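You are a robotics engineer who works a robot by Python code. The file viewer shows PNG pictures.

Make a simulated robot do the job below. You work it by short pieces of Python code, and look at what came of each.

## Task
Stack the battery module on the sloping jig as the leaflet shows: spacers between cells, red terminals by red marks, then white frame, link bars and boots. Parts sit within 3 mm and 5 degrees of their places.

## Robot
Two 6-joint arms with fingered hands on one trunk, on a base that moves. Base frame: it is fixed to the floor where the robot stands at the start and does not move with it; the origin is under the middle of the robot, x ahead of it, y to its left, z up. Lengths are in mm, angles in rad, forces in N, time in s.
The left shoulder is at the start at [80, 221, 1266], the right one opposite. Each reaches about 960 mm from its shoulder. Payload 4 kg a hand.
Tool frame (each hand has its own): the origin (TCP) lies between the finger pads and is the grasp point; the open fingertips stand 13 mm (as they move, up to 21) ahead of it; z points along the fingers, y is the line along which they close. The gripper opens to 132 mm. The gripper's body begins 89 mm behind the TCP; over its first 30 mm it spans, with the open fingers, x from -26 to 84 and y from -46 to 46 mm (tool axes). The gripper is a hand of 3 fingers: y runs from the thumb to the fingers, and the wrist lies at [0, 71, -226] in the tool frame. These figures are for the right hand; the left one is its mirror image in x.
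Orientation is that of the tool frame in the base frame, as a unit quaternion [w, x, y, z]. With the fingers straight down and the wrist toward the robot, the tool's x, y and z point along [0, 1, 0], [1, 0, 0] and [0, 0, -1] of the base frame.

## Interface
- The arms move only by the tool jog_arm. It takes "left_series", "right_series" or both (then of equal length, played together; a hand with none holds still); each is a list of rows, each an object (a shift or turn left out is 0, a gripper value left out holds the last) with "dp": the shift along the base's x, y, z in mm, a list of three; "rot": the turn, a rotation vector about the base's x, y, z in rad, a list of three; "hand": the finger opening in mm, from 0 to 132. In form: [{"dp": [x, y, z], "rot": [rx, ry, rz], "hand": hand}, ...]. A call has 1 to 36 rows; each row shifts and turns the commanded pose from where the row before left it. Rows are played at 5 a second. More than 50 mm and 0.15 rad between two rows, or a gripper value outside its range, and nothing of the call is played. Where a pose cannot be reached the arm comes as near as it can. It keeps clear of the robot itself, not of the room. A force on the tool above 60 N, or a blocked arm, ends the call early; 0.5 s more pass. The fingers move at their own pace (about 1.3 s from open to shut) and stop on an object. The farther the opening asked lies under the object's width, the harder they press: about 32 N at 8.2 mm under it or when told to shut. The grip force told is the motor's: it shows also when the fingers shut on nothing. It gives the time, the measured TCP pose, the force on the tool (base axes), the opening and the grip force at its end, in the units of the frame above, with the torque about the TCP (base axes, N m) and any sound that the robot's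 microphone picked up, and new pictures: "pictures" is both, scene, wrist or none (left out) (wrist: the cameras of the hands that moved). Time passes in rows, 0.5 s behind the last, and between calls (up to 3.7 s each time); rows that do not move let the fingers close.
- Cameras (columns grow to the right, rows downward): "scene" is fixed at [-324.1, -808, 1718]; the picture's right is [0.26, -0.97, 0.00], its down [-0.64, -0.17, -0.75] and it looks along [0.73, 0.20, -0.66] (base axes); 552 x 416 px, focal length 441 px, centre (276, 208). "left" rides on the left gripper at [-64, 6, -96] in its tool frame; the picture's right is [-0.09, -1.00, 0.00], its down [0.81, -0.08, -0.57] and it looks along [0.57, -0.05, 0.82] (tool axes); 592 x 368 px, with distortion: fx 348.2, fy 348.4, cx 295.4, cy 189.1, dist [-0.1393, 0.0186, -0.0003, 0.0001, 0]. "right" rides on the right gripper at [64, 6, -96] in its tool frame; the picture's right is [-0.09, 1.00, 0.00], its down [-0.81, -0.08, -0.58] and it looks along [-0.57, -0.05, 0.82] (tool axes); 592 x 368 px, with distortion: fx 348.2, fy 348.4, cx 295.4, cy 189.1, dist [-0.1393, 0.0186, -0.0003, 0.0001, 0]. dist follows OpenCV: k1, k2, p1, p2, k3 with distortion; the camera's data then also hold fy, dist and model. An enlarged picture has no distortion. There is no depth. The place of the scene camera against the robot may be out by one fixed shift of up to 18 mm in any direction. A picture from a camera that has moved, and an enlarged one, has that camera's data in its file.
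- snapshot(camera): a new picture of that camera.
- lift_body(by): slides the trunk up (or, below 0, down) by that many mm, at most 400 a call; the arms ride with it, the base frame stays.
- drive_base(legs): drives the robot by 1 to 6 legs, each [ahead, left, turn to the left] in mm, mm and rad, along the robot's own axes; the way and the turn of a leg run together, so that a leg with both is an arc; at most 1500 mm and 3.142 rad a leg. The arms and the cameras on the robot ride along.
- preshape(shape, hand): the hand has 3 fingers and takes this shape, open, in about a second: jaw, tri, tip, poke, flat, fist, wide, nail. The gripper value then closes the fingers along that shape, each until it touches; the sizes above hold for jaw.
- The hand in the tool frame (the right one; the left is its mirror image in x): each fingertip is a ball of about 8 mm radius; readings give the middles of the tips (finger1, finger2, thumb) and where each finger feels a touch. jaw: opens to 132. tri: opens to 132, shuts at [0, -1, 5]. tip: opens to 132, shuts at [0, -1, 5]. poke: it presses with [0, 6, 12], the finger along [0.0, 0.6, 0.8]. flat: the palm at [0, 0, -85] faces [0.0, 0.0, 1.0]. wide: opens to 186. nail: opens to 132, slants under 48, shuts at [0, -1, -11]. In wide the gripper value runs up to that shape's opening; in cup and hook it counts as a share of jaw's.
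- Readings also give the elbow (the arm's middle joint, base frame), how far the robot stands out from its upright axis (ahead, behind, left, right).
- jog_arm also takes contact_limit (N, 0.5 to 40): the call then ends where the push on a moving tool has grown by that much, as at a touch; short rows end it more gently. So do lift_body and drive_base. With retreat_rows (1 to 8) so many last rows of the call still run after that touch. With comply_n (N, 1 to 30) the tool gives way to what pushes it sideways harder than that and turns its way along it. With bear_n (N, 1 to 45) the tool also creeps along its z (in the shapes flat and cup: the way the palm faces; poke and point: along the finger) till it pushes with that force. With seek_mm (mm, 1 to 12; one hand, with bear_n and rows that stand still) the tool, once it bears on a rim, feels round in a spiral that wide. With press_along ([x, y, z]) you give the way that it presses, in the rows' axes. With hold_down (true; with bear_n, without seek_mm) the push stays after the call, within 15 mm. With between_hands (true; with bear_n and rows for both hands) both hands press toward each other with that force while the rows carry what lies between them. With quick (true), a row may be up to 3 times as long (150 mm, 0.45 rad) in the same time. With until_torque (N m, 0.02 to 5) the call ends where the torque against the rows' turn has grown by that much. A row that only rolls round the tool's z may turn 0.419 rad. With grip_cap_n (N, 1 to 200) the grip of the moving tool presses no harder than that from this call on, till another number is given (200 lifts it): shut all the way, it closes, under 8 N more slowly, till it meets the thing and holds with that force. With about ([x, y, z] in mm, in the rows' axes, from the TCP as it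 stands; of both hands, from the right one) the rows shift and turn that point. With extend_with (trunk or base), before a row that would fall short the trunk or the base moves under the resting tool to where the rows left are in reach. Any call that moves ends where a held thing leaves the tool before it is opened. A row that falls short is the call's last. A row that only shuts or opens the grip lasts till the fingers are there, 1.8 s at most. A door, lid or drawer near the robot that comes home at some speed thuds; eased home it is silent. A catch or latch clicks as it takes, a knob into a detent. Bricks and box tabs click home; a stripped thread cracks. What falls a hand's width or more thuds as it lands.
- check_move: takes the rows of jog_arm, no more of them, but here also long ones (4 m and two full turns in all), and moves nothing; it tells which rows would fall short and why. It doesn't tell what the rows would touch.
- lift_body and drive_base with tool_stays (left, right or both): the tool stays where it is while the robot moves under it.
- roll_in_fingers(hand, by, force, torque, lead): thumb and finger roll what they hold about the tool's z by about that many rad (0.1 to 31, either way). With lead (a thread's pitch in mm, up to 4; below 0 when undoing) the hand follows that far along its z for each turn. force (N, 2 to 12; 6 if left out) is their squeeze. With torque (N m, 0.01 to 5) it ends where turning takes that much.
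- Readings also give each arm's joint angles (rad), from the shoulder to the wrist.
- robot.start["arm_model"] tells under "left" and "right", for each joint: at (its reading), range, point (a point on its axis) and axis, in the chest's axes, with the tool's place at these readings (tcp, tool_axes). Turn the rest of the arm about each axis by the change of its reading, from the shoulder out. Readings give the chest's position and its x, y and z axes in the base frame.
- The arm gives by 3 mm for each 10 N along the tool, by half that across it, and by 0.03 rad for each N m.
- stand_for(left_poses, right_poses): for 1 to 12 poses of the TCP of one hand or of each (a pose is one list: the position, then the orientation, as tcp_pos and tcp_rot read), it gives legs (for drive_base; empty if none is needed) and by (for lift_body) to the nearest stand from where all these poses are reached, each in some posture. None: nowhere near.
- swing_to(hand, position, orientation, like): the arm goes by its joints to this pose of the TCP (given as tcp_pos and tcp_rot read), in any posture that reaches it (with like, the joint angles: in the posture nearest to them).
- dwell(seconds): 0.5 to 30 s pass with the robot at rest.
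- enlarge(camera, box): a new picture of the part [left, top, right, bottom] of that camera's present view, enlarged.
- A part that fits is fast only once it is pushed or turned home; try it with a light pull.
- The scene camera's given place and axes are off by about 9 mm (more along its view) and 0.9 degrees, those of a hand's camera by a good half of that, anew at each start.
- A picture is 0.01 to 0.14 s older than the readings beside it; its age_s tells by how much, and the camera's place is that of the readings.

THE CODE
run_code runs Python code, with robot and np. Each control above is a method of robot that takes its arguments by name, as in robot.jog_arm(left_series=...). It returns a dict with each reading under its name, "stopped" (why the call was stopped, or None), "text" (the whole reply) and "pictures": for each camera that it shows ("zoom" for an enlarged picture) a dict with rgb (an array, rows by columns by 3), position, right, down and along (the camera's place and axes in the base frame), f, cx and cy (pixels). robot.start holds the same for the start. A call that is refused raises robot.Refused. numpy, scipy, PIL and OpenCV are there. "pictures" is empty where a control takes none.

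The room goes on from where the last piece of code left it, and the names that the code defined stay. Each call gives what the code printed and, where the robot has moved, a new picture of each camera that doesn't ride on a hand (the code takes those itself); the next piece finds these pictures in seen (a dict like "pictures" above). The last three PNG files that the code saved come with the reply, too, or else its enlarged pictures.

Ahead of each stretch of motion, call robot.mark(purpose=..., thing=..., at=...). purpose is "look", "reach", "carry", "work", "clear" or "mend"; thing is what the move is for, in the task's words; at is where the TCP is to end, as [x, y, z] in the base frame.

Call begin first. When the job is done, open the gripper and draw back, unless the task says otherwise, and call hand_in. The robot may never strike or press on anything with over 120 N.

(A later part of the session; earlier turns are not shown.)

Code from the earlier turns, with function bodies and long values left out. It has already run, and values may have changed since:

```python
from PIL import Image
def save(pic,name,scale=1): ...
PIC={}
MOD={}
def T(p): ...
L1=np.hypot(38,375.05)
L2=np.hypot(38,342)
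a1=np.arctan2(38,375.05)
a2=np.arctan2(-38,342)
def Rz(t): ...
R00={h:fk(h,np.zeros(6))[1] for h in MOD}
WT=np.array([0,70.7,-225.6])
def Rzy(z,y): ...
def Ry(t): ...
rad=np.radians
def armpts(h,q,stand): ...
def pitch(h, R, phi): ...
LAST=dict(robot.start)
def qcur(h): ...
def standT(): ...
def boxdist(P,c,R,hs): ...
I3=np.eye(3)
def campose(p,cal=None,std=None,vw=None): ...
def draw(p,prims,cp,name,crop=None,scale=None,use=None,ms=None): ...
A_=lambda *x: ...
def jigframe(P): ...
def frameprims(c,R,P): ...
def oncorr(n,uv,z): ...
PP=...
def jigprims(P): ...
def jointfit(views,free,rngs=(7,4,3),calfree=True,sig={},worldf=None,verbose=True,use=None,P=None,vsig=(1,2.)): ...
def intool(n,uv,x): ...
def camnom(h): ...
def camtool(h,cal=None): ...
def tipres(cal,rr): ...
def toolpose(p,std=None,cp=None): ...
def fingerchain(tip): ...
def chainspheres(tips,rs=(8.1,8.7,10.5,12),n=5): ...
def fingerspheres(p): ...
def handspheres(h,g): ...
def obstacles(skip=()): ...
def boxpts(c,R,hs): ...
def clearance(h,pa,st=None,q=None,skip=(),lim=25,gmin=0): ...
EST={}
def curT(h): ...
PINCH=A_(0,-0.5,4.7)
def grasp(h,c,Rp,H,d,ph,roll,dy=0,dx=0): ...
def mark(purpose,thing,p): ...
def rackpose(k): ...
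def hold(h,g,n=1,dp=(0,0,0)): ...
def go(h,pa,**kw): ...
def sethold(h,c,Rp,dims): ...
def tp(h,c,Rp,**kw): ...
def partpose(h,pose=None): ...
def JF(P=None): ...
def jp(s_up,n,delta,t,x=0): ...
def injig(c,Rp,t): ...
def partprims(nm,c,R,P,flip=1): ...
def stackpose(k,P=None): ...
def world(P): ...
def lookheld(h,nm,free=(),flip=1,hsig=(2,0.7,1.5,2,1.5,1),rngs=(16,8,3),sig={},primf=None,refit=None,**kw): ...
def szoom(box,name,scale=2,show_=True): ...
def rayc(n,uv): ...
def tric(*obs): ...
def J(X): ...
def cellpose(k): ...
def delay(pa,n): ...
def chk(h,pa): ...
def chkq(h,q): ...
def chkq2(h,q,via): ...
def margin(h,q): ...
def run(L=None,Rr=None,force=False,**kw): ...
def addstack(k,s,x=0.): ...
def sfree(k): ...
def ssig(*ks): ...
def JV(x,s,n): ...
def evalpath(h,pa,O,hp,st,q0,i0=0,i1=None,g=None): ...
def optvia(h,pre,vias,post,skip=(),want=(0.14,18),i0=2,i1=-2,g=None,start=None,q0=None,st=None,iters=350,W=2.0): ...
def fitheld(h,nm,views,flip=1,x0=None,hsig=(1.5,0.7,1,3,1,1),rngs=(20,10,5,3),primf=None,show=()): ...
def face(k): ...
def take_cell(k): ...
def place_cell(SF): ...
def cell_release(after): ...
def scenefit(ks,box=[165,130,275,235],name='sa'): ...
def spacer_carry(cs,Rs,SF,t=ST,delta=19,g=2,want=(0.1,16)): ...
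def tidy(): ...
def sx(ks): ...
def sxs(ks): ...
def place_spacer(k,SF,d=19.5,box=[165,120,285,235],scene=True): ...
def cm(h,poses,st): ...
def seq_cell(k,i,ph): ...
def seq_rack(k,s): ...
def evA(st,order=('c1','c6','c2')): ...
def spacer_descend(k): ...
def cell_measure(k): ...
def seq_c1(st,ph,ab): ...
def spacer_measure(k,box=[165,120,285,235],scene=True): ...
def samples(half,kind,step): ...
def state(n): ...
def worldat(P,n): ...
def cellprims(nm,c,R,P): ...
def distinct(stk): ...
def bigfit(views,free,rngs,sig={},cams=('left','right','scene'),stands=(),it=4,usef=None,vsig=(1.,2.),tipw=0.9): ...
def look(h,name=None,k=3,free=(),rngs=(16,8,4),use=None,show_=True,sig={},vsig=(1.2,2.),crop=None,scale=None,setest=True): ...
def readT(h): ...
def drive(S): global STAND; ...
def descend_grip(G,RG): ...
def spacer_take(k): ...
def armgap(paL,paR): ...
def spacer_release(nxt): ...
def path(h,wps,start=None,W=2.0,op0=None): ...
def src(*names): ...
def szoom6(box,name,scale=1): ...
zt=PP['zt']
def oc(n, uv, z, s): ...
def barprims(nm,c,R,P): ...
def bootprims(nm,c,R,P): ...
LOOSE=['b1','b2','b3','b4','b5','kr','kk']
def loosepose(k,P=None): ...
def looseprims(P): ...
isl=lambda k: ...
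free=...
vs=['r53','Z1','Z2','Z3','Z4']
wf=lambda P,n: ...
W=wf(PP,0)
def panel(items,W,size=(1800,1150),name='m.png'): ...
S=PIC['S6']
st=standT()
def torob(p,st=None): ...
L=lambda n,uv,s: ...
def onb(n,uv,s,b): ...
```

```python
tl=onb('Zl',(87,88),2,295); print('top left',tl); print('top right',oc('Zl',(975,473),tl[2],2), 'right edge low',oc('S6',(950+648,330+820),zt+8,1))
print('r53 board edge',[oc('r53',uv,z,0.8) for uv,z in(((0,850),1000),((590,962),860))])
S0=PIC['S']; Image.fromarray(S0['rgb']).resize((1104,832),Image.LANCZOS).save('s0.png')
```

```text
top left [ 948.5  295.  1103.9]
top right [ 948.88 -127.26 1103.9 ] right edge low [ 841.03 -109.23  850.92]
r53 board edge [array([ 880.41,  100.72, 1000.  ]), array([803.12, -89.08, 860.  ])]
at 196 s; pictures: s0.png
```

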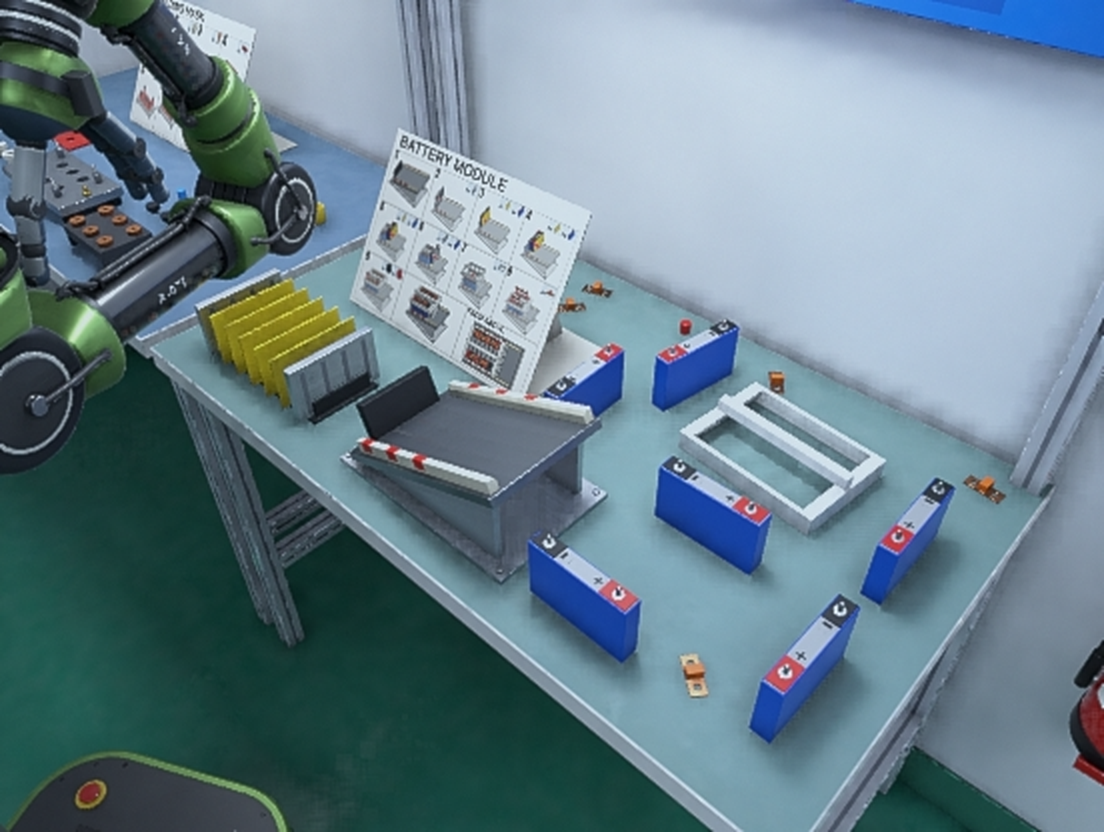

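```python
def ona(n,uv,s,a):
    o,d=L(n,uv,s); return o+d*(a-o[0])/d[0]
PIC['S'].setdefault('cam','scene')
print('blue',[ona('S',uv,2,a).round() for uv in((850,2),(1104,57)) for a in(1168,1120)])
def obstacles(skip=()):
    d={k:v[:3] for k,v in world(PP).items() if v[3] in('box','top','occ') and not any(k==s or k.startswith(s+'_') for s in skip)}
    d['table']=(A_(835,100,PP['zt']-20),I3,A_(340,872,20)); d['leaf']=(A_(875,84,973),Ry(rad(30)),A_(5,213,153)); d['wall']=(A_(1217,0,1300),I3,A_(50,1500,600))
    d['strut']=(A_(930,75,965),I3,A_(46,128,122)); d['foot']=(A_(897,76,845),I3,A_(89,209,2))
    d['postR']=(A_(1152,-744,1300),I3,A_(21,21,460)); d['postL']=(A_(1152,395,1300),I3,A_(22,22,460))
    return {k:v for k,v in d.items() if k not in skip}
def ikv(h,p,R,S):
    """one pose, many stands S (N,4)"""
    sg=1 if h=='left' else -1; c,s=np.cos(S[:,2]),np.sin(S[:,2]); w0=p+R@WT
    dx,dy=w0[0]-S[:,0],w0[1]-S[:,1]
    wx=c*dx+s*dy-75.9; wy=-s*dx+c*dy-(220.3 if h=='left' else -221.3); wz=w0[2]-S[:,3]-0.15
    yaw=np.arctan2(wy,wx); r=np.hypot(wx,wy); cc=(r*r+wz*wz-L1*L1-L2*L2)/(2*L1*L2); ok=np.abs(cc)<1; e=np.arccos(np.clip(cc,-1,1))
    q4=e+a1-a2; q2=np.arctan2(r,-wz)-np.arctan2(L2*np.sin(e),L1+L2*np.cos(e))-a1
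    N=R@R00[h].T; t=yaw+S[:,2]; ct,st_=np.cos(t)[:,None],np.sin(t)[:,None]
    r0=ct*N[0]+st_*N[1]; r1=-st_*N[0]+ct*N[1]; r2=N[2][None]+0*ct
    cb,sb=np.cos(q2+q4)[:,None],np.sin(q2+q4)[:,None]
    m0=cb*r0+sb*r2; m2=-sb*r0+cb*r2
    Q=np.c_[sg*yaw,q2,q4,sg*np.arctan2(r1[:,2],m0[:,2]),-np.arccos(np.clip(m2[:,2],-1,1)),sg*np.arctan2(m2[:,1],-m2[:,0])]
    rg=MOD[h]['rng']; m=np.minimum(Q-rg[:,0],rg[:,1]-Q).min(1)
    m=np.minimum.reduce([m,Q[:,1]-np.interp(Q[:,0],[0,0.3,0.42,0.95,1.2],[-0.69,-0.53,-0.41,-0.41,-0.7]),(Q[:,2]-0.3)*0.6,-Q[:,4]-0.15])
    return Q,np.where(ok,m,-1)
p,R=EST['left']; print(ikv('left',p,R,np.array([standT()])),qcur('left'))
DOWNX=Rzy((0,0,-1),(1,0,0))
def gpose(h,c,Rp,hgt,yaw,ph,roll=0,dx=0,dy=0):
    """pinch point hgt above the part's underside; yaw 0: tool y along the part's x"""
    R=Rp@Rz(rad(yaw))@Ry(rad(roll))@pitch(h,DOWNX,rad(ph)); return c+Rp@A_(dx,dy,hgt)-R@PINCH,R
def JP(x,s,n): O,RJ=JF(); return O+JV(x,s,n),RJ
CS=[27.7,57.5,87.3,117.15,147.1,176.9]
SLOT={'F1':JP(52,(CS[0]+CS[1])/2,93),'F2':JP(52,(CS[2]+CS[3])/2,93),'F3':JP(52,(CS[4]+CS[5])/2,93),'N1':JP(-52,(CS[1]+CS[2])/2,93),'N2':JP(-52,(CS[3]+CS[4])/2,93),'kr':JP(-52,CS[0],93),'kk':JP(-52,CS[5],93),'fr':JP(0,102.3,66)}
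def standok(S,m=55):
    c,s=np.cos(S[:,2]),np.sin(S[:,2]); ok=np.ones(len(S),bool)
    for x,y in((-60,130),(-60,-130),(-190,130),(-190,-130)): ok&=S[:,0]+c*x-s*y<497-m
    for la,lb in((544,-730),(544,385)):
        dx,dy=la-S[:,0],lb-S[:,1]; x=c*dx+s*dy; y=-s*dx+c*dy
        ok&=np.hypot(np.maximum(np.abs(x+25)-165,0),np.maximum(np.abs(y)-165,0))>100+30+m
    return ok
G=np.array(np.meshgrid(np.arange(100,520,30.),np.arange(-800,460,45.),np.arange(-1.5,1.65,0.15),[1340,1420,1500,1576.],indexing='ij')).reshape(4,-1).T
G=G[standok(G)]; print(len(G))
OB=obstacles(LOOSE+['fr'])
def handclear(h,p,R,g,O):
    c,r=handspheres(h,g); c=np.vstack([c[r>9.5],[WT]])@R.T+p; r=np.r_[r[r>9.5],60]
    return min((boxdist(c,*o)-r).min() for o in O)
OS=[OB[k] for k in('leaf','wall','strut','postR','table')]
PH=range(-50,51,10); PICK={};PLACE={}
for h in('left','right'):
    for k in LOOSE+['fr']:
        c,Rp=loosepose(k) if k!='fr' else (A_(PP['f_a'],PP['f_b'],zt),Rz(rad(PP['f_yaw'])))
        for ph in PH:
            for yw in((0,180) if k[0]!='k' else range(0,360,30)):
                p,R=gpose(h,c,Rp,10 if k!='fr' else 40,yw,ph)
                if handclear(h,p,R,40,OS[:4])<18: continue
                PICK[h,k,ph,yw]=np.minimum(ikv(h,p,R,G)[1],ikv(h,p+A_(0,0,50),R,G)[1])
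    for k,(c,Rp) in SLOT.items():
        for ph in PH:
            for yw in((0,180) if k[0]!='k' else range(0,360,30)):
                p,R=gpose(h,c,Rp,10 if k!='fr' else 40,yw,ph)
                PLACE[h,k,ph,yw]=np.minimum(ikv(h,p,R,G)[1],ikv(h,p+Rp[:,2]*45,R,G)[1])
print(len(PICK),len(PLACE))
def bestof(D,h,k,ph):
    v=[x for kk,x in D.items() if kk[:3]==(h,k,ph)]; return np.max(v,0) if v else -np.ones(len(G))
BP={(h,k,ph):bestof(PICK,h,k,ph) for h in('left','right') for k in LOOSE+['fr'] for ph in PH}
BL={(h,k,ph):bestof(PLACE,h,k,ph) for h in('left','right') for k in SLOT for ph in PH}
def job(h,k,sl,phs=PH): return np.max([np.minimum(BP[h,k,ph],BL[h,sl,ph]) for ph in phs],0)
for k in LOOSE+['fr']:
    for h in('left','right'):
        m=job(h,k,k if k[0]!='b' else 'F2'); i=m.argmax(); print(k,h,'n ok',(m>0.1).sum(),'best %.2f'%m[i],G[i])
```

```text
blue [array([1168., -340., 1375.]), array([1120., -363., 1390.]), array([1168., -631., 1377.]), array([1120., -641., 1391.])]
(array([[-0.96,  0.26,  1.5 ,  0.49, -1.24,  1.95]]), array([0.72])) [-0.96  0.26  1.51  0.48 -1.24  1.96]
15688
155 792
b1 left n ok 0 best -1.00 [ 100.  -800.    -1.5 1340. ]
b1 right n ok 0 best -1.00 [ 100.  -800.    -1.5 1340. ]
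b2 left n ok 31 best 0.21 [ 490.   10.   -0. 1500.]
b2 right n ok 29 best 0.16 [ 430.   -125.      0.15 1500.  ]
b3 left n ok 244 best 0.35 [ 160.  -710.    -0.6 1340. ]
b3 right n ok 1755 best 0.48 [ 280.  -485.     0.6 1420. ]
b4 left n ok 0 best -1.00 [ 100.  -800.    -1.5 1340. ]
b4 right n ok 0 best -1.00 [ 100.  -800.    -1.5 1340. ]
b5 left n ok 2715 best 0.51 [ 190.  -485.    -0.6 1576. ]
b5 right n ok 4867 best 0.50 [ 220.   -215.      0.15 1576.  ]
kr left n ok 321 best 0.30 [ 250.   -575.     -0.45 1420.  ]
kr right n ok 1830 best 0.51 [ 400.   -395.      0.45 1420.  ]
kk left n ok 286 best 0.36 [ 430.     10.     -0.15 1500.  ]
kk right n ok 4 best 0.12 [ 280.   145.     0.9 1500. ]
fr left n ok 540 best 0.32 [ 280.   -485.     -0.45 1576.  ]
fr right n ok 2640 best 0.48 [ 130.  -710.     0.9 1340. ]
at 196 s; pictures: none, as the robot has not moved
```

```python
szoom([420,210,552,416],'Zw',scale=2.4)
szoom([400,0,552,110],'Zm',scale=1.5)
print(PIC['Zw']['rgb'].shape)
```

```text
(416, 552, 3)
at 196 s; pictures: Zw.png, Zm.png
```

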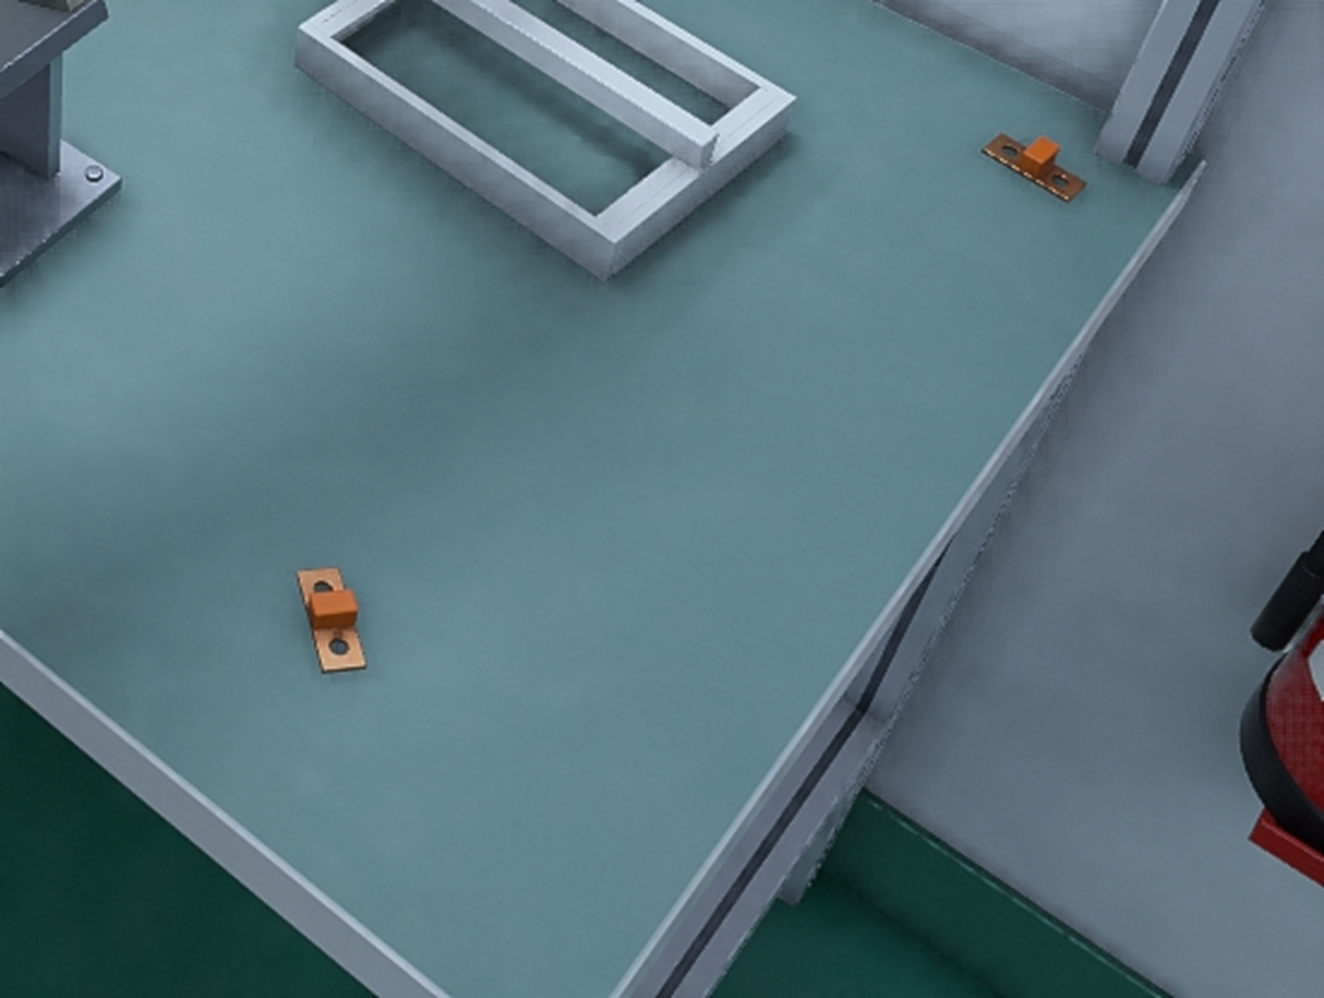

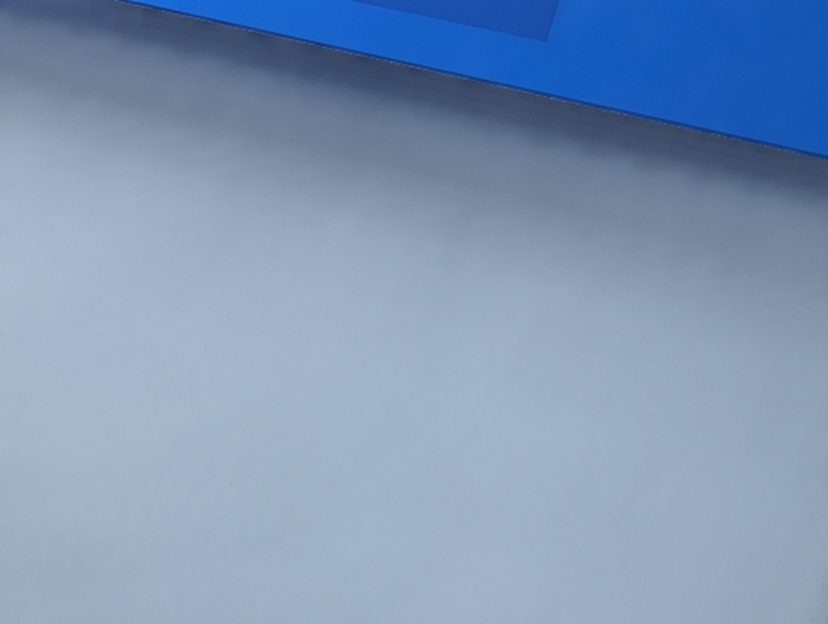

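```python
print('skirt foot',[oc('Zw',uv,0,2.4).round() for uv in((835,885),(900,930),(1000,995))])
for z in(80,100,120,150): print('skirt top',z,[oc('Zw',uv,z,2.4).round() for uv in((866,790),(1170,993))])
print('leg foot',oc('Zw',(797,905),0,2.4).round(),'lip end',oc('Zw',(1205,160),zt+10,2.4).round(), 'near edge',oc('Zw',(0,630),zt+10,2.4).round(),oc('Zw',(0,630),zt,2.4).round())
print(fingerchain((0,18,5)),fingerchain((0,25,5)))
r=robot.enlarge(camera='right',box=[60,30,330,200]); z=r['pictures']['zoom']; Image.fromarray(np.asarray(z['rgb']).astype(np.uint8)).resize((1184,736),Image.LANCZOS).save('w.png')
```

```text
skirt foot [array([1175., -778.,    0.]), array([1176., -833.,    0.]), array([1180., -914.,    0.])]
skirt top 80 [array([1214., -763.,   80.]), array([ 1217., -1003.,    80.])]
skirt top 100 [array([1201., -764.,  100.]), array([ 1203., -1001.,   100.])]
skirt top 120 [array([1187., -765.,  120.]), array([1190., -999.,  120.])]
skirt top 150 [array([1166., -767.,  150.]), array([1169., -996.,  150.])]
leg foot [1138. -763.    0.] lip end [1156. -773.  853.] near edge [ 489. -488.  853.] [ 494. -484.  843.]
[array([ 0., 18.,  5.]), array([  0.  ,  34.9 , -12.74]), array([  0. ,  44.8, -50. ]), array([  0.,  36., -92.])] [array([ 0., 25.,  5.]), array([  0.  ,  39.17, -14.99]), array([  0.  ,  46.34, -50.  ]), array([  0.,  36., -92.])]
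at 196 s; pictures: w.png
```

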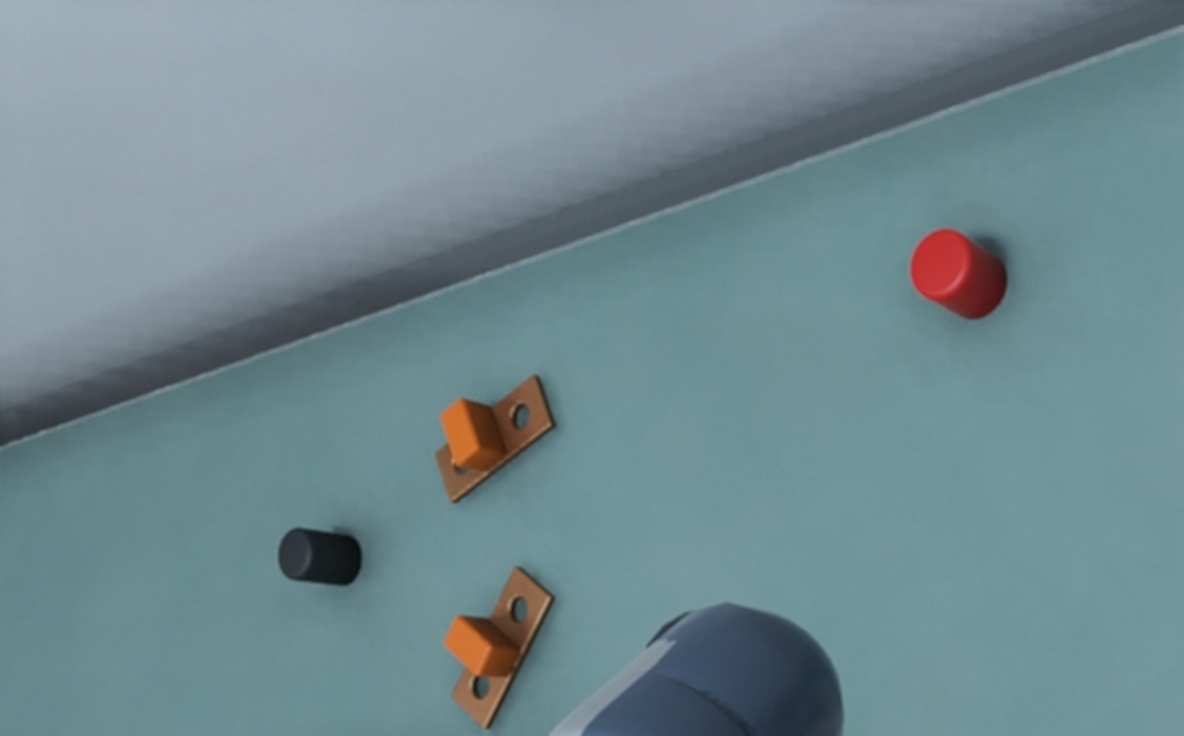

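```python
_obs=obstacles
def obstacles(skip=()):
    d=_obs(skip)
    if 'wall' in d: d['wall']=(A_(1235,0,1300),I3,A_(50,1500,600))
    d['screen']=(A_(1160,-400,1600),I3,A_(45,450,225))
    return d
SHAPE={'left':'jaw','right':'jaw'}
def handspheres(h,g,shape=None):
    sx=1 if h=='right' else -1; shape=shape or SHAPE[h]
    tips=[(12,g/2+8,5),(-12,g/2+8,5),(0,-g/2-9,4.3)]
    C,r=chainspheres(tips)
    return np.vstack([C,[[0,0,-125.],[sx*66,6,-108.],[0,26,-172.]]]),np.r_[r,45,22,50]
def handclear(h,p,R,g,O):
    c,r=handspheres(h,g); c=np.vstack([c,[WT]])@R.T+p; r=np.r_[r,60]
    return min((boxdist(c,*o)-r).min() for o in O)
OB=obstacles(LOOSE+['fr']); OS=[OB[k] for k in('leaf','wall','strut','postR')]
PH=range(-40,41,10)
for k in('b1','b2','b3','b4'):
    for h in('left','right'):
        for yw in(0,180): print(k,h,yw,[round(handclear(h,*gpose(h,*loosepose(k),10,yw,ph),30,OS)) for ph in PH])
print([ (ph,gpose('right',A_(0,0,0),I3,0,180,ph)[1][:,2].round(2)) for ph in(30,)],[ (ph,gpose('left',A_(0,0,0),I3,0,180,ph)[1][:,2].round(2)) for ph in(30,)])
```

```text
b1 left 0 [-102, -91, -79, -65, -52, -38, -25, -12, -1]
b1 left 180 [-44, -32, -20, -7, 7, 19, 16, 9, 2]
b1 right 0 [-1, -12, -25, -38, -52, -65, -79, -91, -102]
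b1 right 180 [2, 9, 16, 19, 7, -7, -20, -32, -44]
b2 left 0 [-74, -48, -20, 10, 19, 1, -17, -40, -66]
b2 left 180 [-91, -81, -78, -67, -40, 0, 19, 30, 17]
b2 right 0 [-66, -42, -32, -20, -6, 10, -20, -48, -74]
b2 right 180 [17, 30, 26, 0, -40, -67, -78, -81, -91]
b3 left 0 [52, 49, 42, 11, -21, -53, -84, -107, -81]
b3 left 180 [-53, -27, -16, -4, 11, 28, 45, 58, 60]
b3 right 0 [-81, -107, -84, -53, -21, 11, 37, 49, 52]
b3 right 180 [60, 58, 56, 51, 37, 19, 0, -27, -53]
b4 left 0 [-26, -29, -35, -70, -51, -47, -52, -56, -60]
b4 left 180 [10, 10, 9, 6, -6, -13, -18, -19, -18]
b4 right 0 [-60, -56, -52, -47, -51, -70, -35, -29, -26]
b4 right 180 [-18, -19, -18, -13, -6, 6, 9, 10, 10]
[(30, array([-0.  , -0.5 , -0.87]))] [(30, array([ 0.  ,  0.5 , -0.87]))]
at 196 s; pictures: none, as the robot has not moved
```

```python
PH=range(-30,31,10); PICK={};PLACE={}
for h in('left','right'):
    for k in LOOSE+['fr']:
        c,Rp=loosepose(k) if k!='fr' else (A_(PP['f_a'],PP['f_b'],zt),Rz(rad(PP['f_yaw'])))
        for ph in (PH if k[0]=='b' else range(-50,51,10)):
            for yw in((0,180) if k[0]!='k' else range(0,360,20)):
                p,R=gpose(h,c,Rp,10 if k!='fr' else 40,yw,ph)
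                if handclear(h,p,R,30,OS)<(8 if k=='b4' else 14): continue
                PICK[h,k,ph,yw]=np.minimum(ikv(h,p,R,G)[1],ikv(h,p+A_(0,0,40),R,G)[1])
    for k,(c,Rp) in SLOT.items():
        for ph in range(-50,51,10):
            for yw in((0,180) if k[0]!='k' else range(0,360,20)):
                p,R=gpose(h,c,Rp,10 if k!='fr' else 40,yw,ph)
                PLACE[h,k,ph,yw]=np.minimum(ikv(h,p,R,G)[1],ikv(h,p+Rp[:,2]*40,R,G)[1])
PHA=range(-50,51,10)
BP={(h,k,ph):bestof(PICK,h,k,ph) for h in('left','right') for k in LOOSE+['fr'] for ph in PHA}
BL={(h,k,ph):bestof(PLACE,h,k,ph) for h in('left','right') for k in SLOT for ph in PHA}
def job(h,k,sl): return np.max([np.minimum(BP[h,k,ph],BL[h,sl,ph]) for ph in PHA],0)
BS=['F1','F2','F3','N1','N2']
JB={}
for k in LOOSE+['fr']:
    for h in('left','right'):
        m=job(h,k,k) if k[0]!='b' else np.max([job(h,k,s) for s in BS],0); JB[h,k]=m; i=m.argmax(); pk=np.max([BP[h,k,ph] for ph in PHA],0)
        print(k,h,'pick ok',(pk>0.1).sum(),'job ok',(m>0.1).sum(),'best %.2f'%m[i],G[i])
ks=LOOSE+['fr']; M=np.array([np.maximum(JB['left',k],JB['right',k]) for k in ks]).T
from collections import defaultdict
sets=defaultdict(list)
for i,row in enumerate(M>0.1): sets[tuple(k for k,x in zip(ks,row) if x)].append(i)
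for s,v in sorted(sets.items(),key=lambda x:-len(x[0]))[:22]:
    idx=[ks.index(k) for k in s]; mm=M[v][:,idx].min(1); j=v[int(mm.argmax())]; print(s,len(v),G[j],mm.max().round(2),''.join('L' if JB['left',k][j]>JB['right',k][j] else 'R' for k in s))
```

```text
b1 left pick ok 1264 job ok 89 best 0.25 [ 460.   -80.    -0.3 1576. ]
b1 right pick ok 723 job ok 12 best 0.13 [ 370.  -170.     0.9 1576. ]
b2 left pick ok 1677 job ok 111 best 0.28 [ 490.   10.   -0. 1500.]
b2 right pick ok 1378 job ok 153 best 0.24 [ 370.   -125.      0.45 1500.  ]
b3 left pick ok 1981 job ok 232 best 0.31 [ 250.  -575.    -0.3 1420. ]
b3 right pick ok 3027 job ok 1763 best 0.43 [ 370.   -350.      0.75 1576.  ]
b4 left pick ok 315 job ok 0 best -0.02 [ 250.  -575.    -0.6 1420. ]
b4 right pick ok 618 job ok 13 best 0.20 [ 430.  -395.     0.3 1576. ]
b5 left pick ok 6967 job ok 3684 best 0.59 [ 130.  -800.     0.6 1420. ]
b5 right pick ok 8495 job ok 5886 best 0.58 [ 100.   -350.     -0.45 1420.  ]
kr left pick ok 2968 job ok 468 best 0.33 [ 250.  -575.    -0.6 1420. ]
kr right pick ok 3261 job ok 2016 best 0.53 [ 400.   -395.      0.45 1420.  ]
kk left pick ok 1931 job ok 512 best 0.40 [ 490.   10.   -0. 1500.]
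kk right pick ok 1291 job ok 40 best 0.19 [ 310.   145.     0.9 1500. ]
fr left pick ok 4053 job ok 583 best 0.32 [ 280.   -485.     -0.45 1576.  ]
fr right pick ok 4974 job ok 2751 best 0.48 [ 130.  -710.     0.9 1340. ]
('b1', 'b2', 'b3', 'b5', 'kr', 'kk', 'fr') 8 [ 430.   -35.    -0.3 1500. ] 0.14 LLRRRLR
('b1', 'b2', 'b3', 'b5', 'kr', 'kk') 7 [ 460.     10.     -0.15 1500.  ] 0.18 LLRRRL
('b1', 'b2', 'b5', 'kr', 'kk', 'fr') 4 [ 400.     10.     -0.45 1500.  ] 0.18 LLRLLR
('b1', 'b3', 'b5', 'kr', 'kk', 'fr') 2 [ 430. -125.   -0. 1500.] 0.12 LRRRLR
('b2', 'b3', 'b5', 'kr', 'kk', 'fr') 1 [ 430.     10.     -0.15 1500.  ] 0.13 LRRRLR
('b1', 'b2', 'b3', 'b5', 'kk', 'fr') 1 [ 460.   -125.     -0.15 1576.  ] 0.11 LLRRLR
('b2', 'b3', 'b5', 'kr', 'fr') 10 [ 340.   -395.     -0.45 1500.  ] 0.15 LLRLR
('b3', 'b5', 'kr', 'kk', 'fr') 20 [ 430.   -80.    -0.3 1500. ] 0.17 RRRLR
('b1', 'b2', 'b5', 'kr', 'kk') 6 [ 400.    55.    -0.6 1500. ] 0.18 LLRLL
('b1', 'b2', 'b5', 'kk', 'fr') 15 [ 430.    -35.     -0.45 1576.  ] 0.19 LLRLR
('b1', 'b3', 'b5', 'kr', 'fr') 1 [ 400.   -350.     -0.45 1576.  ] 0.13 LLRLR
('b1', 'b2', 'b3', 'b5', 'kk') 1 [ 400.     10.     -0.15 1420.  ] 0.13 LLRRL
('b2', 'b3', 'b5', 'kr', 'kk') 7 [ 460.  -35.   -0. 1500.] 0.17 LRRRL
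('b1', 'b2', 'b3', 'b5', 'kr') 1 [ 430.    -80.      0.45 1576.  ] 0.12 RRRRR
('b3', 'b4', 'b5', 'kr', 'fr') 2 [ 460.   -350.      0.15 1576.  ] 0.11 RRLLR
('b2', 'b3', 'kr', 'kk', 'fr') 1 [ 490. -170.   -0. 1500.] 0.14 RRRLR
('b1', 'b2', 'b3', 'kr', 'kk') 2 [ 490.  -80.   -0. 1500.] 0.17 LRRRL
('b3', 'b5', 'kr', 'fr') 212 [ 430.   -305.      0.45 1576.  ] 0.28 RLRR
('b3', 'b4', 'b5', 'fr') 11 [ 430.  -395.     0.3 1576. ] 0.2 RRLR
('b2', 'b3', 'b5', 'kr') 22 [ 430.   -215.      0.45 1500.  ] 0.18 RRLR
('b1', 'b3', 'b5', 'kr') 4 [ 310.  -305.    -0.6 1500. ] 0.13 LLRL
('b1', 'b2', 'b3', 'kr') 4 [ 370.  -170.     0.9 1576. ] 0.13 RRRR
at 196 s; pictures: none, as the robot has not moved
```

```python
def armv(h,p,R,S,Q):
    sg=1 if h=='left' else -1; c,s=np.cos(S[:,2]),np.sin(S[:,2]); y0=220.3 if h=='left' else -221.3
    Sh=np.c_[S[:,0]+c*75.9-s*y0,S[:,1]+s*75.9+c*y0,S[:,3]]; t=sg*Q[:,0]+S[:,2]; al=Q[:,1]+a1
    E=Sh+L1*np.c_[np.sin(al)*np.cos(t),np.sin(al)*np.sin(t),-np.cos(al)]; W=p+R@WT
    return Sh,E,W
def armclear(h,p,R,S,Q,O):
    Sh,E,W=armv(h,p,R,S,Q); m=np.full(len(S),999.)
    for f,r in zip(np.linspace(0,1,9),[72,62,58,54,50,48,48,50,55]):
        X=E*(1-f)+W*f
        for o in O: m=np.minimum(m,boxdist(X,*o)-r)
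    return m
S1=np.array([standT()]); Q,_=ikv('left',*EST['left'],S1); print(armv('left',*EST['left'],S1,Q),armpts('left',Q[0],standT())[0],T(LAST['left_elbow']))
STKBOX=(JP(0,102,58)[0],JF()[1],A_(83,112,58)); OA=[OB['leaf'],OB['strut'],STKBOX]
def posem(h,p,R,S,up,O=None,cl=15):
    Q,m=ikv(h,p,R,S); m=np.minimum(m,ikv(h,p+up,R,S)[1]); ok=m>-0.2
    if ok.any(): m[ok]=np.minimum(m[ok],0.1+(armclear(h,p,R,S[ok],Q[ok],O or OA)-cl)/150)
    return m
G=np.array(np.meshgrid(np.arange(190,520,20.),np.arange(-640,300,35.),np.arange(-1.2,1.65,0.15),[1340,1420,1500,1576.],indexing='ij')).reshape(4,-1).T
G=G[standok(G)]; print(len(G))
PICK={};PLACE={}
for h in('left','right'):
    for k in LOOSE+['fr']:
        c,Rp=loosepose(k) if k!='fr' else (A_(PP['f_a'],PP['f_b'],zt),Rz(rad(PP['f_yaw'])))
        for ph in (range(-40,41,10) if k[0]=='b' else PHA):
            for yw in((0,180) if k[0]!='k' else range(0,360,20)):
                p,R=gpose(h,c,Rp,10 if k!='fr' else 40,yw,ph)
                if handclear(h,p,R,30,OS)<(8 if k=='b4' else 8): continue
                PICK[h,k,ph,yw]=posem(h,p,R,G,A_(0,0,30))
    for k,(c,Rp) in SLOT.items():
        for ph in PHA:
            for yw in((0,180) if k[0]!='k' else range(0,360,20)):
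                p,R=gpose(h,c,Rp,10 if k!='fr' else 40,yw,ph)
                PLACE[h,k,ph,yw]=posem(h,p,R,G,Rp[:,2]*35)
def tables():
    global BP,BL,JB
    BP={(h,k,ph):bestof(PICK,h,k,ph) for h in('left','right') for k in LOOSE+['fr'] for ph in PHA}
    BL={(h,k,ph):bestof(PLACE,h,k,ph) for h in('left','right') for k in SLOT for ph in PHA}
    JB={}
    for k in LOOSE+['fr']:
        for h in('left','right'):
            m=job(h,k,k) if k[0]!='b' else np.max([job(h,k,s) for s in BS],0); JB[h,k]=m; i=m.argmax(); pk=np.max([BP[h,k,ph] for ph in PHA],0); j=pk.argmax()
            kb=max([kk for kk in PICK if kk[:2]==(h,k)],key=lambda kk:PICK[kk][j])
            print(k,h,'pick ok',(pk>0.1).sum(),'%.2f'%pk[j],G[j],kb[2:],'| job ok',(m>0.1).sum(),'best %.2f'%m[i],G[i])
    ks=LOOSE+['fr']; M=np.array([np.maximum(JB['left',k],JB['right',k]) for k in ks]).T
    sets=defaultdict(list)
    for i,row in enumerate(M>0.08): sets[tuple(k for k,x in zip(ks,row) if x)].append(i)
    for s,v in sorted(sets.items(),key=lambda x:-len(x[0]))[:18]:
        idx=[ks.index(k) for k in s]; mm=M[v][:,idx].min(1); j=v[int(mm.argmax())]; print(s,len(v),G[j],mm.max().round(2),''.join('L' if JB['left',k][j]>JB['right',k][j] else 'R' for k in s))
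tables()
```

```text
(array([[ 162.96,   50.55, 1576.5 ]]), array([[ 279.84,  -13.84, 1223.94]]), array([ 580.29, -179.37, 1251.13])) [[ 162.97   50.6  1680.27]
 [ 162.92   50.6  1576.67]
 [ 279.8   -13.74 1224.11]
 [ 380.19  -69.11 1207.45]
 [ 580.26 -179.25 1251.2 ]
 [ 594.53 -222.62 1198.15]] [ 278.78  -10.79 1225.7 ]
14928
b1 left pick ok 1 0.12 [ 350.   -465.     -1.05 1340.  ] (30, 180) | job ok 0 best 0.04 [ 370.   -10.    -0.9 1576. ]
b1 right pick ok 59 0.29 [ 410.  -395.     0.6 1340. ] (-30, 180) | job ok 0 best 0.08 [ 390.   -395.      0.75 1420.  ]
b2 left pick ok 56 0.26 [ 350.   -430.     -1.05 1420.  ] (40, 180) | job ok 0 best 0.09 [ 470.    -45.     -0.15 1576.  ]
b2 right pick ok 246 0.28 [ 430.   -220.      0.45 1420.  ] (-40, 180) | job ok 42 best 0.19 [ 430.   -255.      0.45 1420.  ]
b3 left pick ok 1840 0.73 [ 250.  -535.    -0.9 1340. ] (40, 180) | job ok 395 best 0.37 [ 210.  -605.    -0.6 1420. ]
b3 right pick ok 4623 0.82 [ 450. -325.   -0. 1340.] (-40, 180) | job ok 3223 best 0.50 [ 450. -325.   -0. 1500.]
b4 left pick ok 473 0.54 [ 390.   -360.     -0.75 1340.  ] (-20, 180) | job ok 0 best 0.01 [ 350.  -360.    -0.9 1500. ]
b4 right pick ok 1296 0.55 [ 410.  -115.     0.6 1340. ] (20, 180) | job ok 79 best 0.25 [ 470.   -360.      0.15 1576.  ]
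b5 left pick ok 6828 0.64 [ 310.  -395.    -0.3 1576. ] (0, 180) | job ok 3321 best 0.56 [ 230.   -465.     -0.45 1576.  ]
b5 right pick ok 8976 0.78 [ 210.  -465.    -0.9 1420. ] (-20, 180) | job ok 7219 best 0.56 [ 310. -115.   -0. 1576.]
kr left pick ok 3039 0.63 [ 350.   -465.     -1.05 1420.  ] (-50, 300) | job ok 502 best 0.28 [ 250.   -570.     -0.45 1420.  ]
kr right pick ok 4435 0.77 [ 410.  -395.     0.6 1340. ] (40, 280) | job ok 3122 best 0.48 [ 390.   -395.      0.75 1500.  ]
kk left pick ok 33 0.18 [ 350.   -465.     -1.05 1340.  ] (-50, 340) | job ok 11 best 0.12 [ 410.    25.    -0.6 1576. ]
kk right pick ok 52 0.27 [ 390.   -360.      0.75 1340.  ] (50, 340) | job ok 0 best 0.05 [ 310.   130.     0.9 1500. ]
fr left pick ok 4530 0.58 [ 390.   -395.     -0.75 1576.  ] (20, 180) | job ok 567 best 0.35 [ 270.   -465.     -0.45 1576.  ]
fr right pick ok 6695 0.59 [ 430.   -395.      0.45 1576.  ] (30, 180) | job ok 3755 best 0.41 [ 390.   -395.      0.75 1576.  ]
('b2', 'b3', 'b5', 'kr', 'kk', 'fr') 1 [ 470.    -45.     -0.15 1576.  ] 0.09 LRRRLR
('b3', 'b4', 'b5', 'kr', 'fr') 59 [ 410.  -395.     0.3 1500. ] 0.19 RRLRR
('b2', 'b3', 'b5', 'kr', 'fr') 5 [ 410.  -255.     0.6 1500. ] 0.12 RRLRR
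('b3', 'b5', 'kr', 'kk', 'fr') 3 [ 470.   -115.     -0.15 1576.  ] 0.1 RRRLR
('b3', 'b5', 'kr', 'fr') 723 [ 410.  -395.     0.6 1500. ] 0.24 RLRR
('b3', 'b4', 'b5', 'fr') 36 [ 410.   -395.      0.45 1576.  ] 0.23 RRLR
('b2', 'b3', 'b5', 'kr') 19 [ 390.  -255.     0.6 1420. ] 0.15 RRLR
('b2', 'b3', 'kr', 'fr') 2 [ 390.   -290.      0.75 1500.  ] 0.13 RRRR
('b1', 'b2', 'b3', 'kr') 1 [ 390.   -395.      0.75 1420.  ] 0.08 RRRR
('b3', 'b4', 'kr', 'fr') 14 [ 470. -360.   -0. 1500.] 0.19 RRRR
('b3', 'b5', 'kk', 'fr') 1 [ 470.   -150.     -0.15 1576.  ] 0.1 RRLR
('b3', 'b5', 'kr', 'kk') 1 [ 470.     25.     -0.15 1500.  ] 0.09 RRRL
('b3', 'b5', 'fr') 637 [ 330.   -430.      0.75 1576.  ] 0.28 RLR
('b3', 'b5', 'kr') 841 [ 230.  -535.     1.2 1420. ] 0.29 RLR
('b3', 'kr', 'fr') 310 [ 370.   -290.      0.75 1576.  ] 0.31 RRR
('b5', 'kr', 'fr') 162 [ 430.   -325.     -0.45 1576.  ] 0.19 RLR
('b2', 'b3', 'kr') 45 [ 430.   -255.      0.45 1420.  ] 0.19 RRR
('b5', 'kk', 'fr') 7 [ 450.   -80.    -0.3 1576. ] 0.11 RLR
at 196 s; pictures: none, as the robot has not moved
```

```python
from scipy.optimize import differential_evolution
FRP=lambda:(A_(PP['f_a'],PP['f_b'],zt),Rz(rad(PP['f_yaw'])))
PICK={};PLACE={}
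G=np.array(np.meshgrid(np.arange(310,500,10.),np.arange(-480,-100,20.),np.arange(0,1.25,0.075),[1300,1340,1380,1420,1460,1500,1540,1576.],indexing='ij')).reshape(4,-1).T
G=G[standok(G,45)]; print(len(G))
h='right'; PHA=range(-65,66,5)
for k in LOOSE+['fr']:
    c,Rp=loosepose(k) if k!='fr' else FRP()
    for ph in (range(-40,41,5) if k[0]=='b' else range(-60,61,10)):
        for yw in((0,180) if k[0]!='k' else range(0,360,15)):
            p,R=gpose(h,c,Rp,10 if k!='fr' else 40,yw,ph)
            if handclear(h,p,R,30,OS)<8 or boxdist(handspheres(h,30)[0][-3:]@R.T+p,*OB['table']).min()<50: continue
            PICK[h,k,ph,yw]=posem(h,p,R,G,A_(0,0,30)).astype(np.float32)
for k,(c,Rp) in SLOT.items():
    for ph in (range(-40,41,5) if k[0] in'FN' else range(-60,61,10)):
        for yw in((0,180) if k[0]!='k' else range(0,360,15)):
            p,R=gpose(h,c,Rp,10 if k!='fr' else 40,yw,ph)
            PLACE[h,k,ph,yw]=posem(h,p,R,G,Rp[:,2]*35).astype(np.float32)
BP={(h,k,ph):bestof(PICK,h,k,ph) for k in LOOSE+['fr'] for ph in PHA}
BL={(h,k,ph):bestof(PLACE,h,k,ph) for k in SLOT for ph in PHA}
G3=G[:,:3].reshape(-1,8,3); assert np.all(G3==G3[:,:1]); G3=G3[:,0]; ZS=G[:8,3]
def job2(k,sl,same):
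    if same: return np.max([np.minimum(BP[h,k,ph],BL[h,sl,ph]).reshape(-1,8).max(1) for ph in PHA],0)
    return np.max([np.minimum(BP[h,k,ph].reshape(-1,8).max(1),BL[h,sl,ph].reshape(-1,8).max(1)) for ph in PHA],0)
for same in(1,0):
    M={k:(job2(k,k,same) if k[0]!='b' else np.max([job2(k,s,same) for s in BS],0)) for k in LOOSE+['fr']}
    for ks in(['fr','b1','b2','b3','b4','kr','kk'],['fr','b1','b2','b3','b4','kr'],['b1','b2','b3','kr','kk'],['b1','b2'],['fr','b3','b4','b5'],['kk','kr'],['b1'],['kk']):
        m=np.min([M[k] for k in ks],0); i=m.argmax(); print(same,ks,G3[i],{k:round(float(M[k][i]),2) for k in M})
```

```text
25928
1 ['fr', 'b1', 'b2', 'b3', 'b4', 'kr', 'kk'] [ 400.   -340.      0.67] {'b1': 0.09, 'b2': 0.12, 'b3': 0.41, 'b4': 0.15, 'b5': 0.08, 'kr': 0.48, 'kk': 0.09, 'fr': 0.38}
1 ['fr', 'b1', 'b2', 'b3', 'b4', 'kr'] [ 420.   -180.      0.53] {'b1': 0.09, 'b2': 0.12, 'b3': 0.35, 'b4': 0.11, 'b5': 0.13, 'kr': 0.39, 'kk': 0.01, 'fr': 0.15}
1 ['b1', 'b2', 'b3', 'kr', 'kk'] [ 400.   -340.      0.67] {'b1': 0.09, 'b2': 0.12, 'b3': 0.41, 'b4': 0.15, 'b5': 0.08, 'kr': 0.48, 'kk': 0.09, 'fr': 0.38}
1 ['b1', 'b2'] [ 420.   -180.      0.53] {'b1': 0.09, 'b2': 0.12, 'b3': 0.35, 'b4': 0.11, 'b5': 0.13, 'kr': 0.39, 'kk': 0.01, 'fr': 0.15}
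1 ['fr', 'b3', 'b4', 'b5'] [ 360.   -440.      0.45] {'b1': -1.0, 'b2': -1.0, 'b3': 0.45, 'b4': 0.2, 'b5': 0.2, 'kr': 0.48, 'kk': -1.0, 'fr': 0.26}
1 ['kk', 'kr'] [ 390.   -360.      0.75] {'b1': 0.08, 'b2': 0.13, 'b3': 0.41, 'b4': 0.15, 'b5': 0.08, 'kr': 0.49, 'kk': 0.1, 'fr': 0.37}
1 ['b1'] [ 420.   -180.      0.53] {'b1': 0.09, 'b2': 0.12, 'b3': 0.35, 'b4': 0.11, 'b5': 0.13, 'kr': 0.39, 'kk': 0.01, 'fr': 0.15}
1 ['kk'] [ 390.   -360.      0.75] {'b1': 0.08, 'b2': 0.13, 'b3': 0.41, 'b4': 0.15, 'b5': 0.08, 'kr': 0.49, 'kk': 0.1, 'fr': 0.37}
0 ['fr', 'b1', 'b2', 'b3', 'b4', 'kr', 'kk'] [ 420.  -340.     0.6] {'b1': 0.28, 'b2': 0.21, 'b3': 0.44, 'b4': 0.22, 'b5': 0.1, 'kr': 0.67, 'kk': 0.22, 'fr': 0.38}
0 ['fr', 'b1', 'b2', 'b3', 'b4', 'kr'] [ 460.   -280.      0.38] {'b1': 0.26, 'b2': 0.23, 'b3': 0.46, 'b4': 0.24, 'b5': 0.12, 'kr': 0.62, 'kk': 0.19, 'fr': 0.33}
0 ['b1', 'b2', 'b3', 'kr', 'kk'] [ 360.  -380.     0.9] {'b1': 0.21, 'b2': 0.21, 'b3': 0.45, 'b4': 0.2, 'b5': 0.03, 'kr': 0.63, 'kk': 0.22, 'fr': 0.38}
0 ['b1', 'b2'] [ 460.   -280.      0.38] {'b1': 0.26, 'b2': 0.23, 'b3': 0.46, 'b4': 0.24, 'b5': 0.12, 'kr': 0.62, 'kk': 0.19, 'fr': 0.33}
0 ['fr', 'b3', 'b4', 'b5'] [ 340.   -160.      0.07] {'b1': -1.0, 'b2': -0.11, 'b3': 0.51, 'b4': 0.24, 'b5': 0.4, 'kr': 0.36, 'kk': -1.0, 'fr': 0.3}
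0 ['kk', 'kr'] [ 460.   -360.      0.38] {'b1': 0.36, 'b2': 0.11, 'b3': 0.55, 'b4': 0.26, 'b5': 0.05, 'kr': 0.69, 'kk': 0.28, 'fr': 0.43}
0 ['b1'] [ 460.   -380.      0.38] {'b1': 0.37, 'b2': 0.08, 'b3': 0.56, 'b4': 0.28, 'b5': 0.04, 'kr': 0.69, 'kk': 0.28, 'fr': 0.44}
0 ['kk'] [ 460.   -360.      0.38] {'b1': 0.36, 'b2': 0.11, 'b3': 0.55, 'b4': 0.26, 'b5': 0.05, 'kr': 0.69, 'kk': 0.28, 'fr': 0.43}
at 196 s; pictures: none, as the robot has not moved
```

```python
def details(b,ks=LOOSE+['fr']):
    i=np.abs((G3-b)/[10,20,0.075]).sum(1).argmin(); print(G3[i],ZS); sl=slice(8*i,8*i+8); np.set_printoptions(linewidth=200)
    for k in ks:
        rows_=[]
        for kk,v in PICK.items():
            if kk[1]!=k or v[sl].max()<0.08: continue
            for s in (BS if k[0]=='b' else [k]):
                for yw in((0,180) if k[0]!='k' else range(0,360,15)):
                    w=PLACE.get((h,s,kk[2],yw))
                    if w is not None: rows_.append((min(v[sl].max(),w[sl].max())+np.minimum(v[sl],w[sl]).max(),kk[2:],s,yw,v[sl],w[sl]))
        rows_.sort(key=lambda x:-x[0]); print(k); seen_=set()
        for r in rows_:
            key_=(r[1][0]//10,r[1][1] if k[0]!='k' else 0,r[3] if k[0]!='k' else 0)
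            if key_ in seen_: continue
            seen_.add(key_); print('  ',r[1],r[2],r[3],(np.maximum(r[4],-0.09)*100).astype(int),(np.maximum(r[5],-0.09)*100).astype(int))
            if len(seen_)>=5: break
details(A_(430,-320,0.52))
```

```text
[ 430.   -320.      0.53] [1300. 1340. 1380. 1420. 1460. 1500. 1540. 1576.]
b1
   (-30, 180) F1 180 [27 24 19 12  0 -9 -9 -9] [-9 -9 -3  5 13 22 31 39]
   (-20, 180) F1 180 [12 10  8  5  5 -9 -9 -9] [-9 -9 -9 -5  2 10 19 26]
   (-20, 180) N1 0 [12 10  8  5  5 -9 -9 -9] [-9 -9 -9 -9 -9 -9 -9 -9]
   (-30, 180) N1 0 [27 24 19 12  0 -9 -9 -9] [-9 -9 -9 -9 -9 -9 -9 -9]
b2
   (-35, 180) F1 180 [-6  1  9 20 -9 -9 -9 -9] [-9 -6  2 11 20 29 38 46]
   (-30, 180) F1 180 [-7  0  6 15 12 -9 -9 -9] [-9 -9 -3  5 13 22 31 39]
   (-30, 180) N1 0 [-7  0  6 15 12 -9 -9 -9] [-9 -9 -9 -9 -9 -9 -9 -9]
   (-35, 180) N1 0 [-6  1  9 20 -9 -9 -9 -9] [-9 -9 -9 -9 -9 -9 -9 -9]
b3
   (-35, 180) F1 180 [46 46 44 44 44 45 47 39] [-9 -6  2 11 20 29 38 46]
   (-30, 180) F1 180 [48 53 51 50 50 50 52 49] [-9 -9 -3  5 13 22 31 39]
   (40, 0) N1 0 [ 8 13 20 26 33 40 42 28] [-9 -9 -5  3 12 21 30 38]
   (35, 0) N1 0 [ 2  9 15 22 29 37 43 30] [-9 -9 -9 -2  5 14 23 31]
   (-20, 180) F1 180 [42 52 62 61 61 61 58 49] [-9 -9 -9 -5  2 10 19 26]
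b4
   (40, 180) F1 0 [16 10  3 -5 -9 -8  6 20] [-9 -9 -9 -6  0  8 16 23]
   (35, 180) N1 0 [18 13  7  1 -7 -9 -6 10] [-9 -9 -9 -2  5 14 23 31]
   (25, 180) N1 0 [21 18 15 12  7  2 -5 -8] [-9 -9 -9 -9 -6  2 10 18]
   (15, 180) N1 0 [21 21 20 20 19 18 17 16] [-9 -9 -9 -9 -9 -8  0  7]
   (15, 180) F1 180 [21 21 20 20 19 18 17 16] [-9 -9 -9 -9 -9 -9 -4  3]
b5
   (-5, 0) F1 180 [-9 -9 -9 -9 -9 -8  1 10] [-9 -9 -9 -9 -9 -1  5 13]
   (-15, 0) F1 180 [-9 -9 -9 -9 -9 -9  0  8] [-9 -9 -9 -9 -1  6 14 21]
   (-5, 0) N1 0 [-9 -9 -9 -9 -9 -8  1 10] [-9 -9 -9 -9 -9 -9 -9 -7]
   (-15, 0) F1 0 [-9 -9 -9 -9 -9 -9  0  8] [-9 -9 -9 -9 -9 -9 -9 -9]
kr
   (30, 285) kr 315 [52 61 70 69 61 52 41 27] [-9 -9  5 18 32 45 56 66]
   (-30, 165) kr 225 [57 61 68 67 56 43 29 15] [-9 -8  5 19 32 43 55 65]
   (40, 285) kr 330 [59 62 69 72 64 54 43 29] [-9  2 16 28 39 49 57 56]
   (-40, 150) kr 225 [55 58 64 59 48 37 26 16] [-9 -1 12 25 36 46 55 58]
   (50, 285) kr 315 [60 62 66 64 56 49 40 25] [-3  6 16 27 35 42 48 52]
kk
   (50, 330) kk 285 [20 20 17 12 -9 -9 -9 -9] [-9 -9 -1  9 16  8  0 -6]
   (40, 330) kk 285 [12  8  4 -1 -9 -9 -9 -9] [-9 -9 -9  1 12  8  2 -3]
   (60, 345) kk 285 [34 22 -9 -9 -9 -9 -9 -9] [-7  0  8  8  8  7 -1 -9]
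fr
   (50, 180) fr 0 [-9 -7  2 12 22 33 43 49] [-9 -9 -4  4 13 21 30 37]
   (-50, 180) fr 180 [-8 -9 -6  3 13 23 35 46] [-9 -2  3  9 17 25 33 32]
   (-40, 180) fr 180 [-7 -9 -9  0  8 17 27 30] [-9 -9 -7  2 12 21 31 39]
   (60, 180) fr 0 [-9 -8  2 13 23 35 47 34] [-6 -1  4 11 19 28 29 29]
   (40, 180) fr 0 [-9 -6  2 11 21 30 40 49] [-9 -9 -9 -9  0  7 16 23]
at 196 s; pictures: none, as the robot has not moved
```

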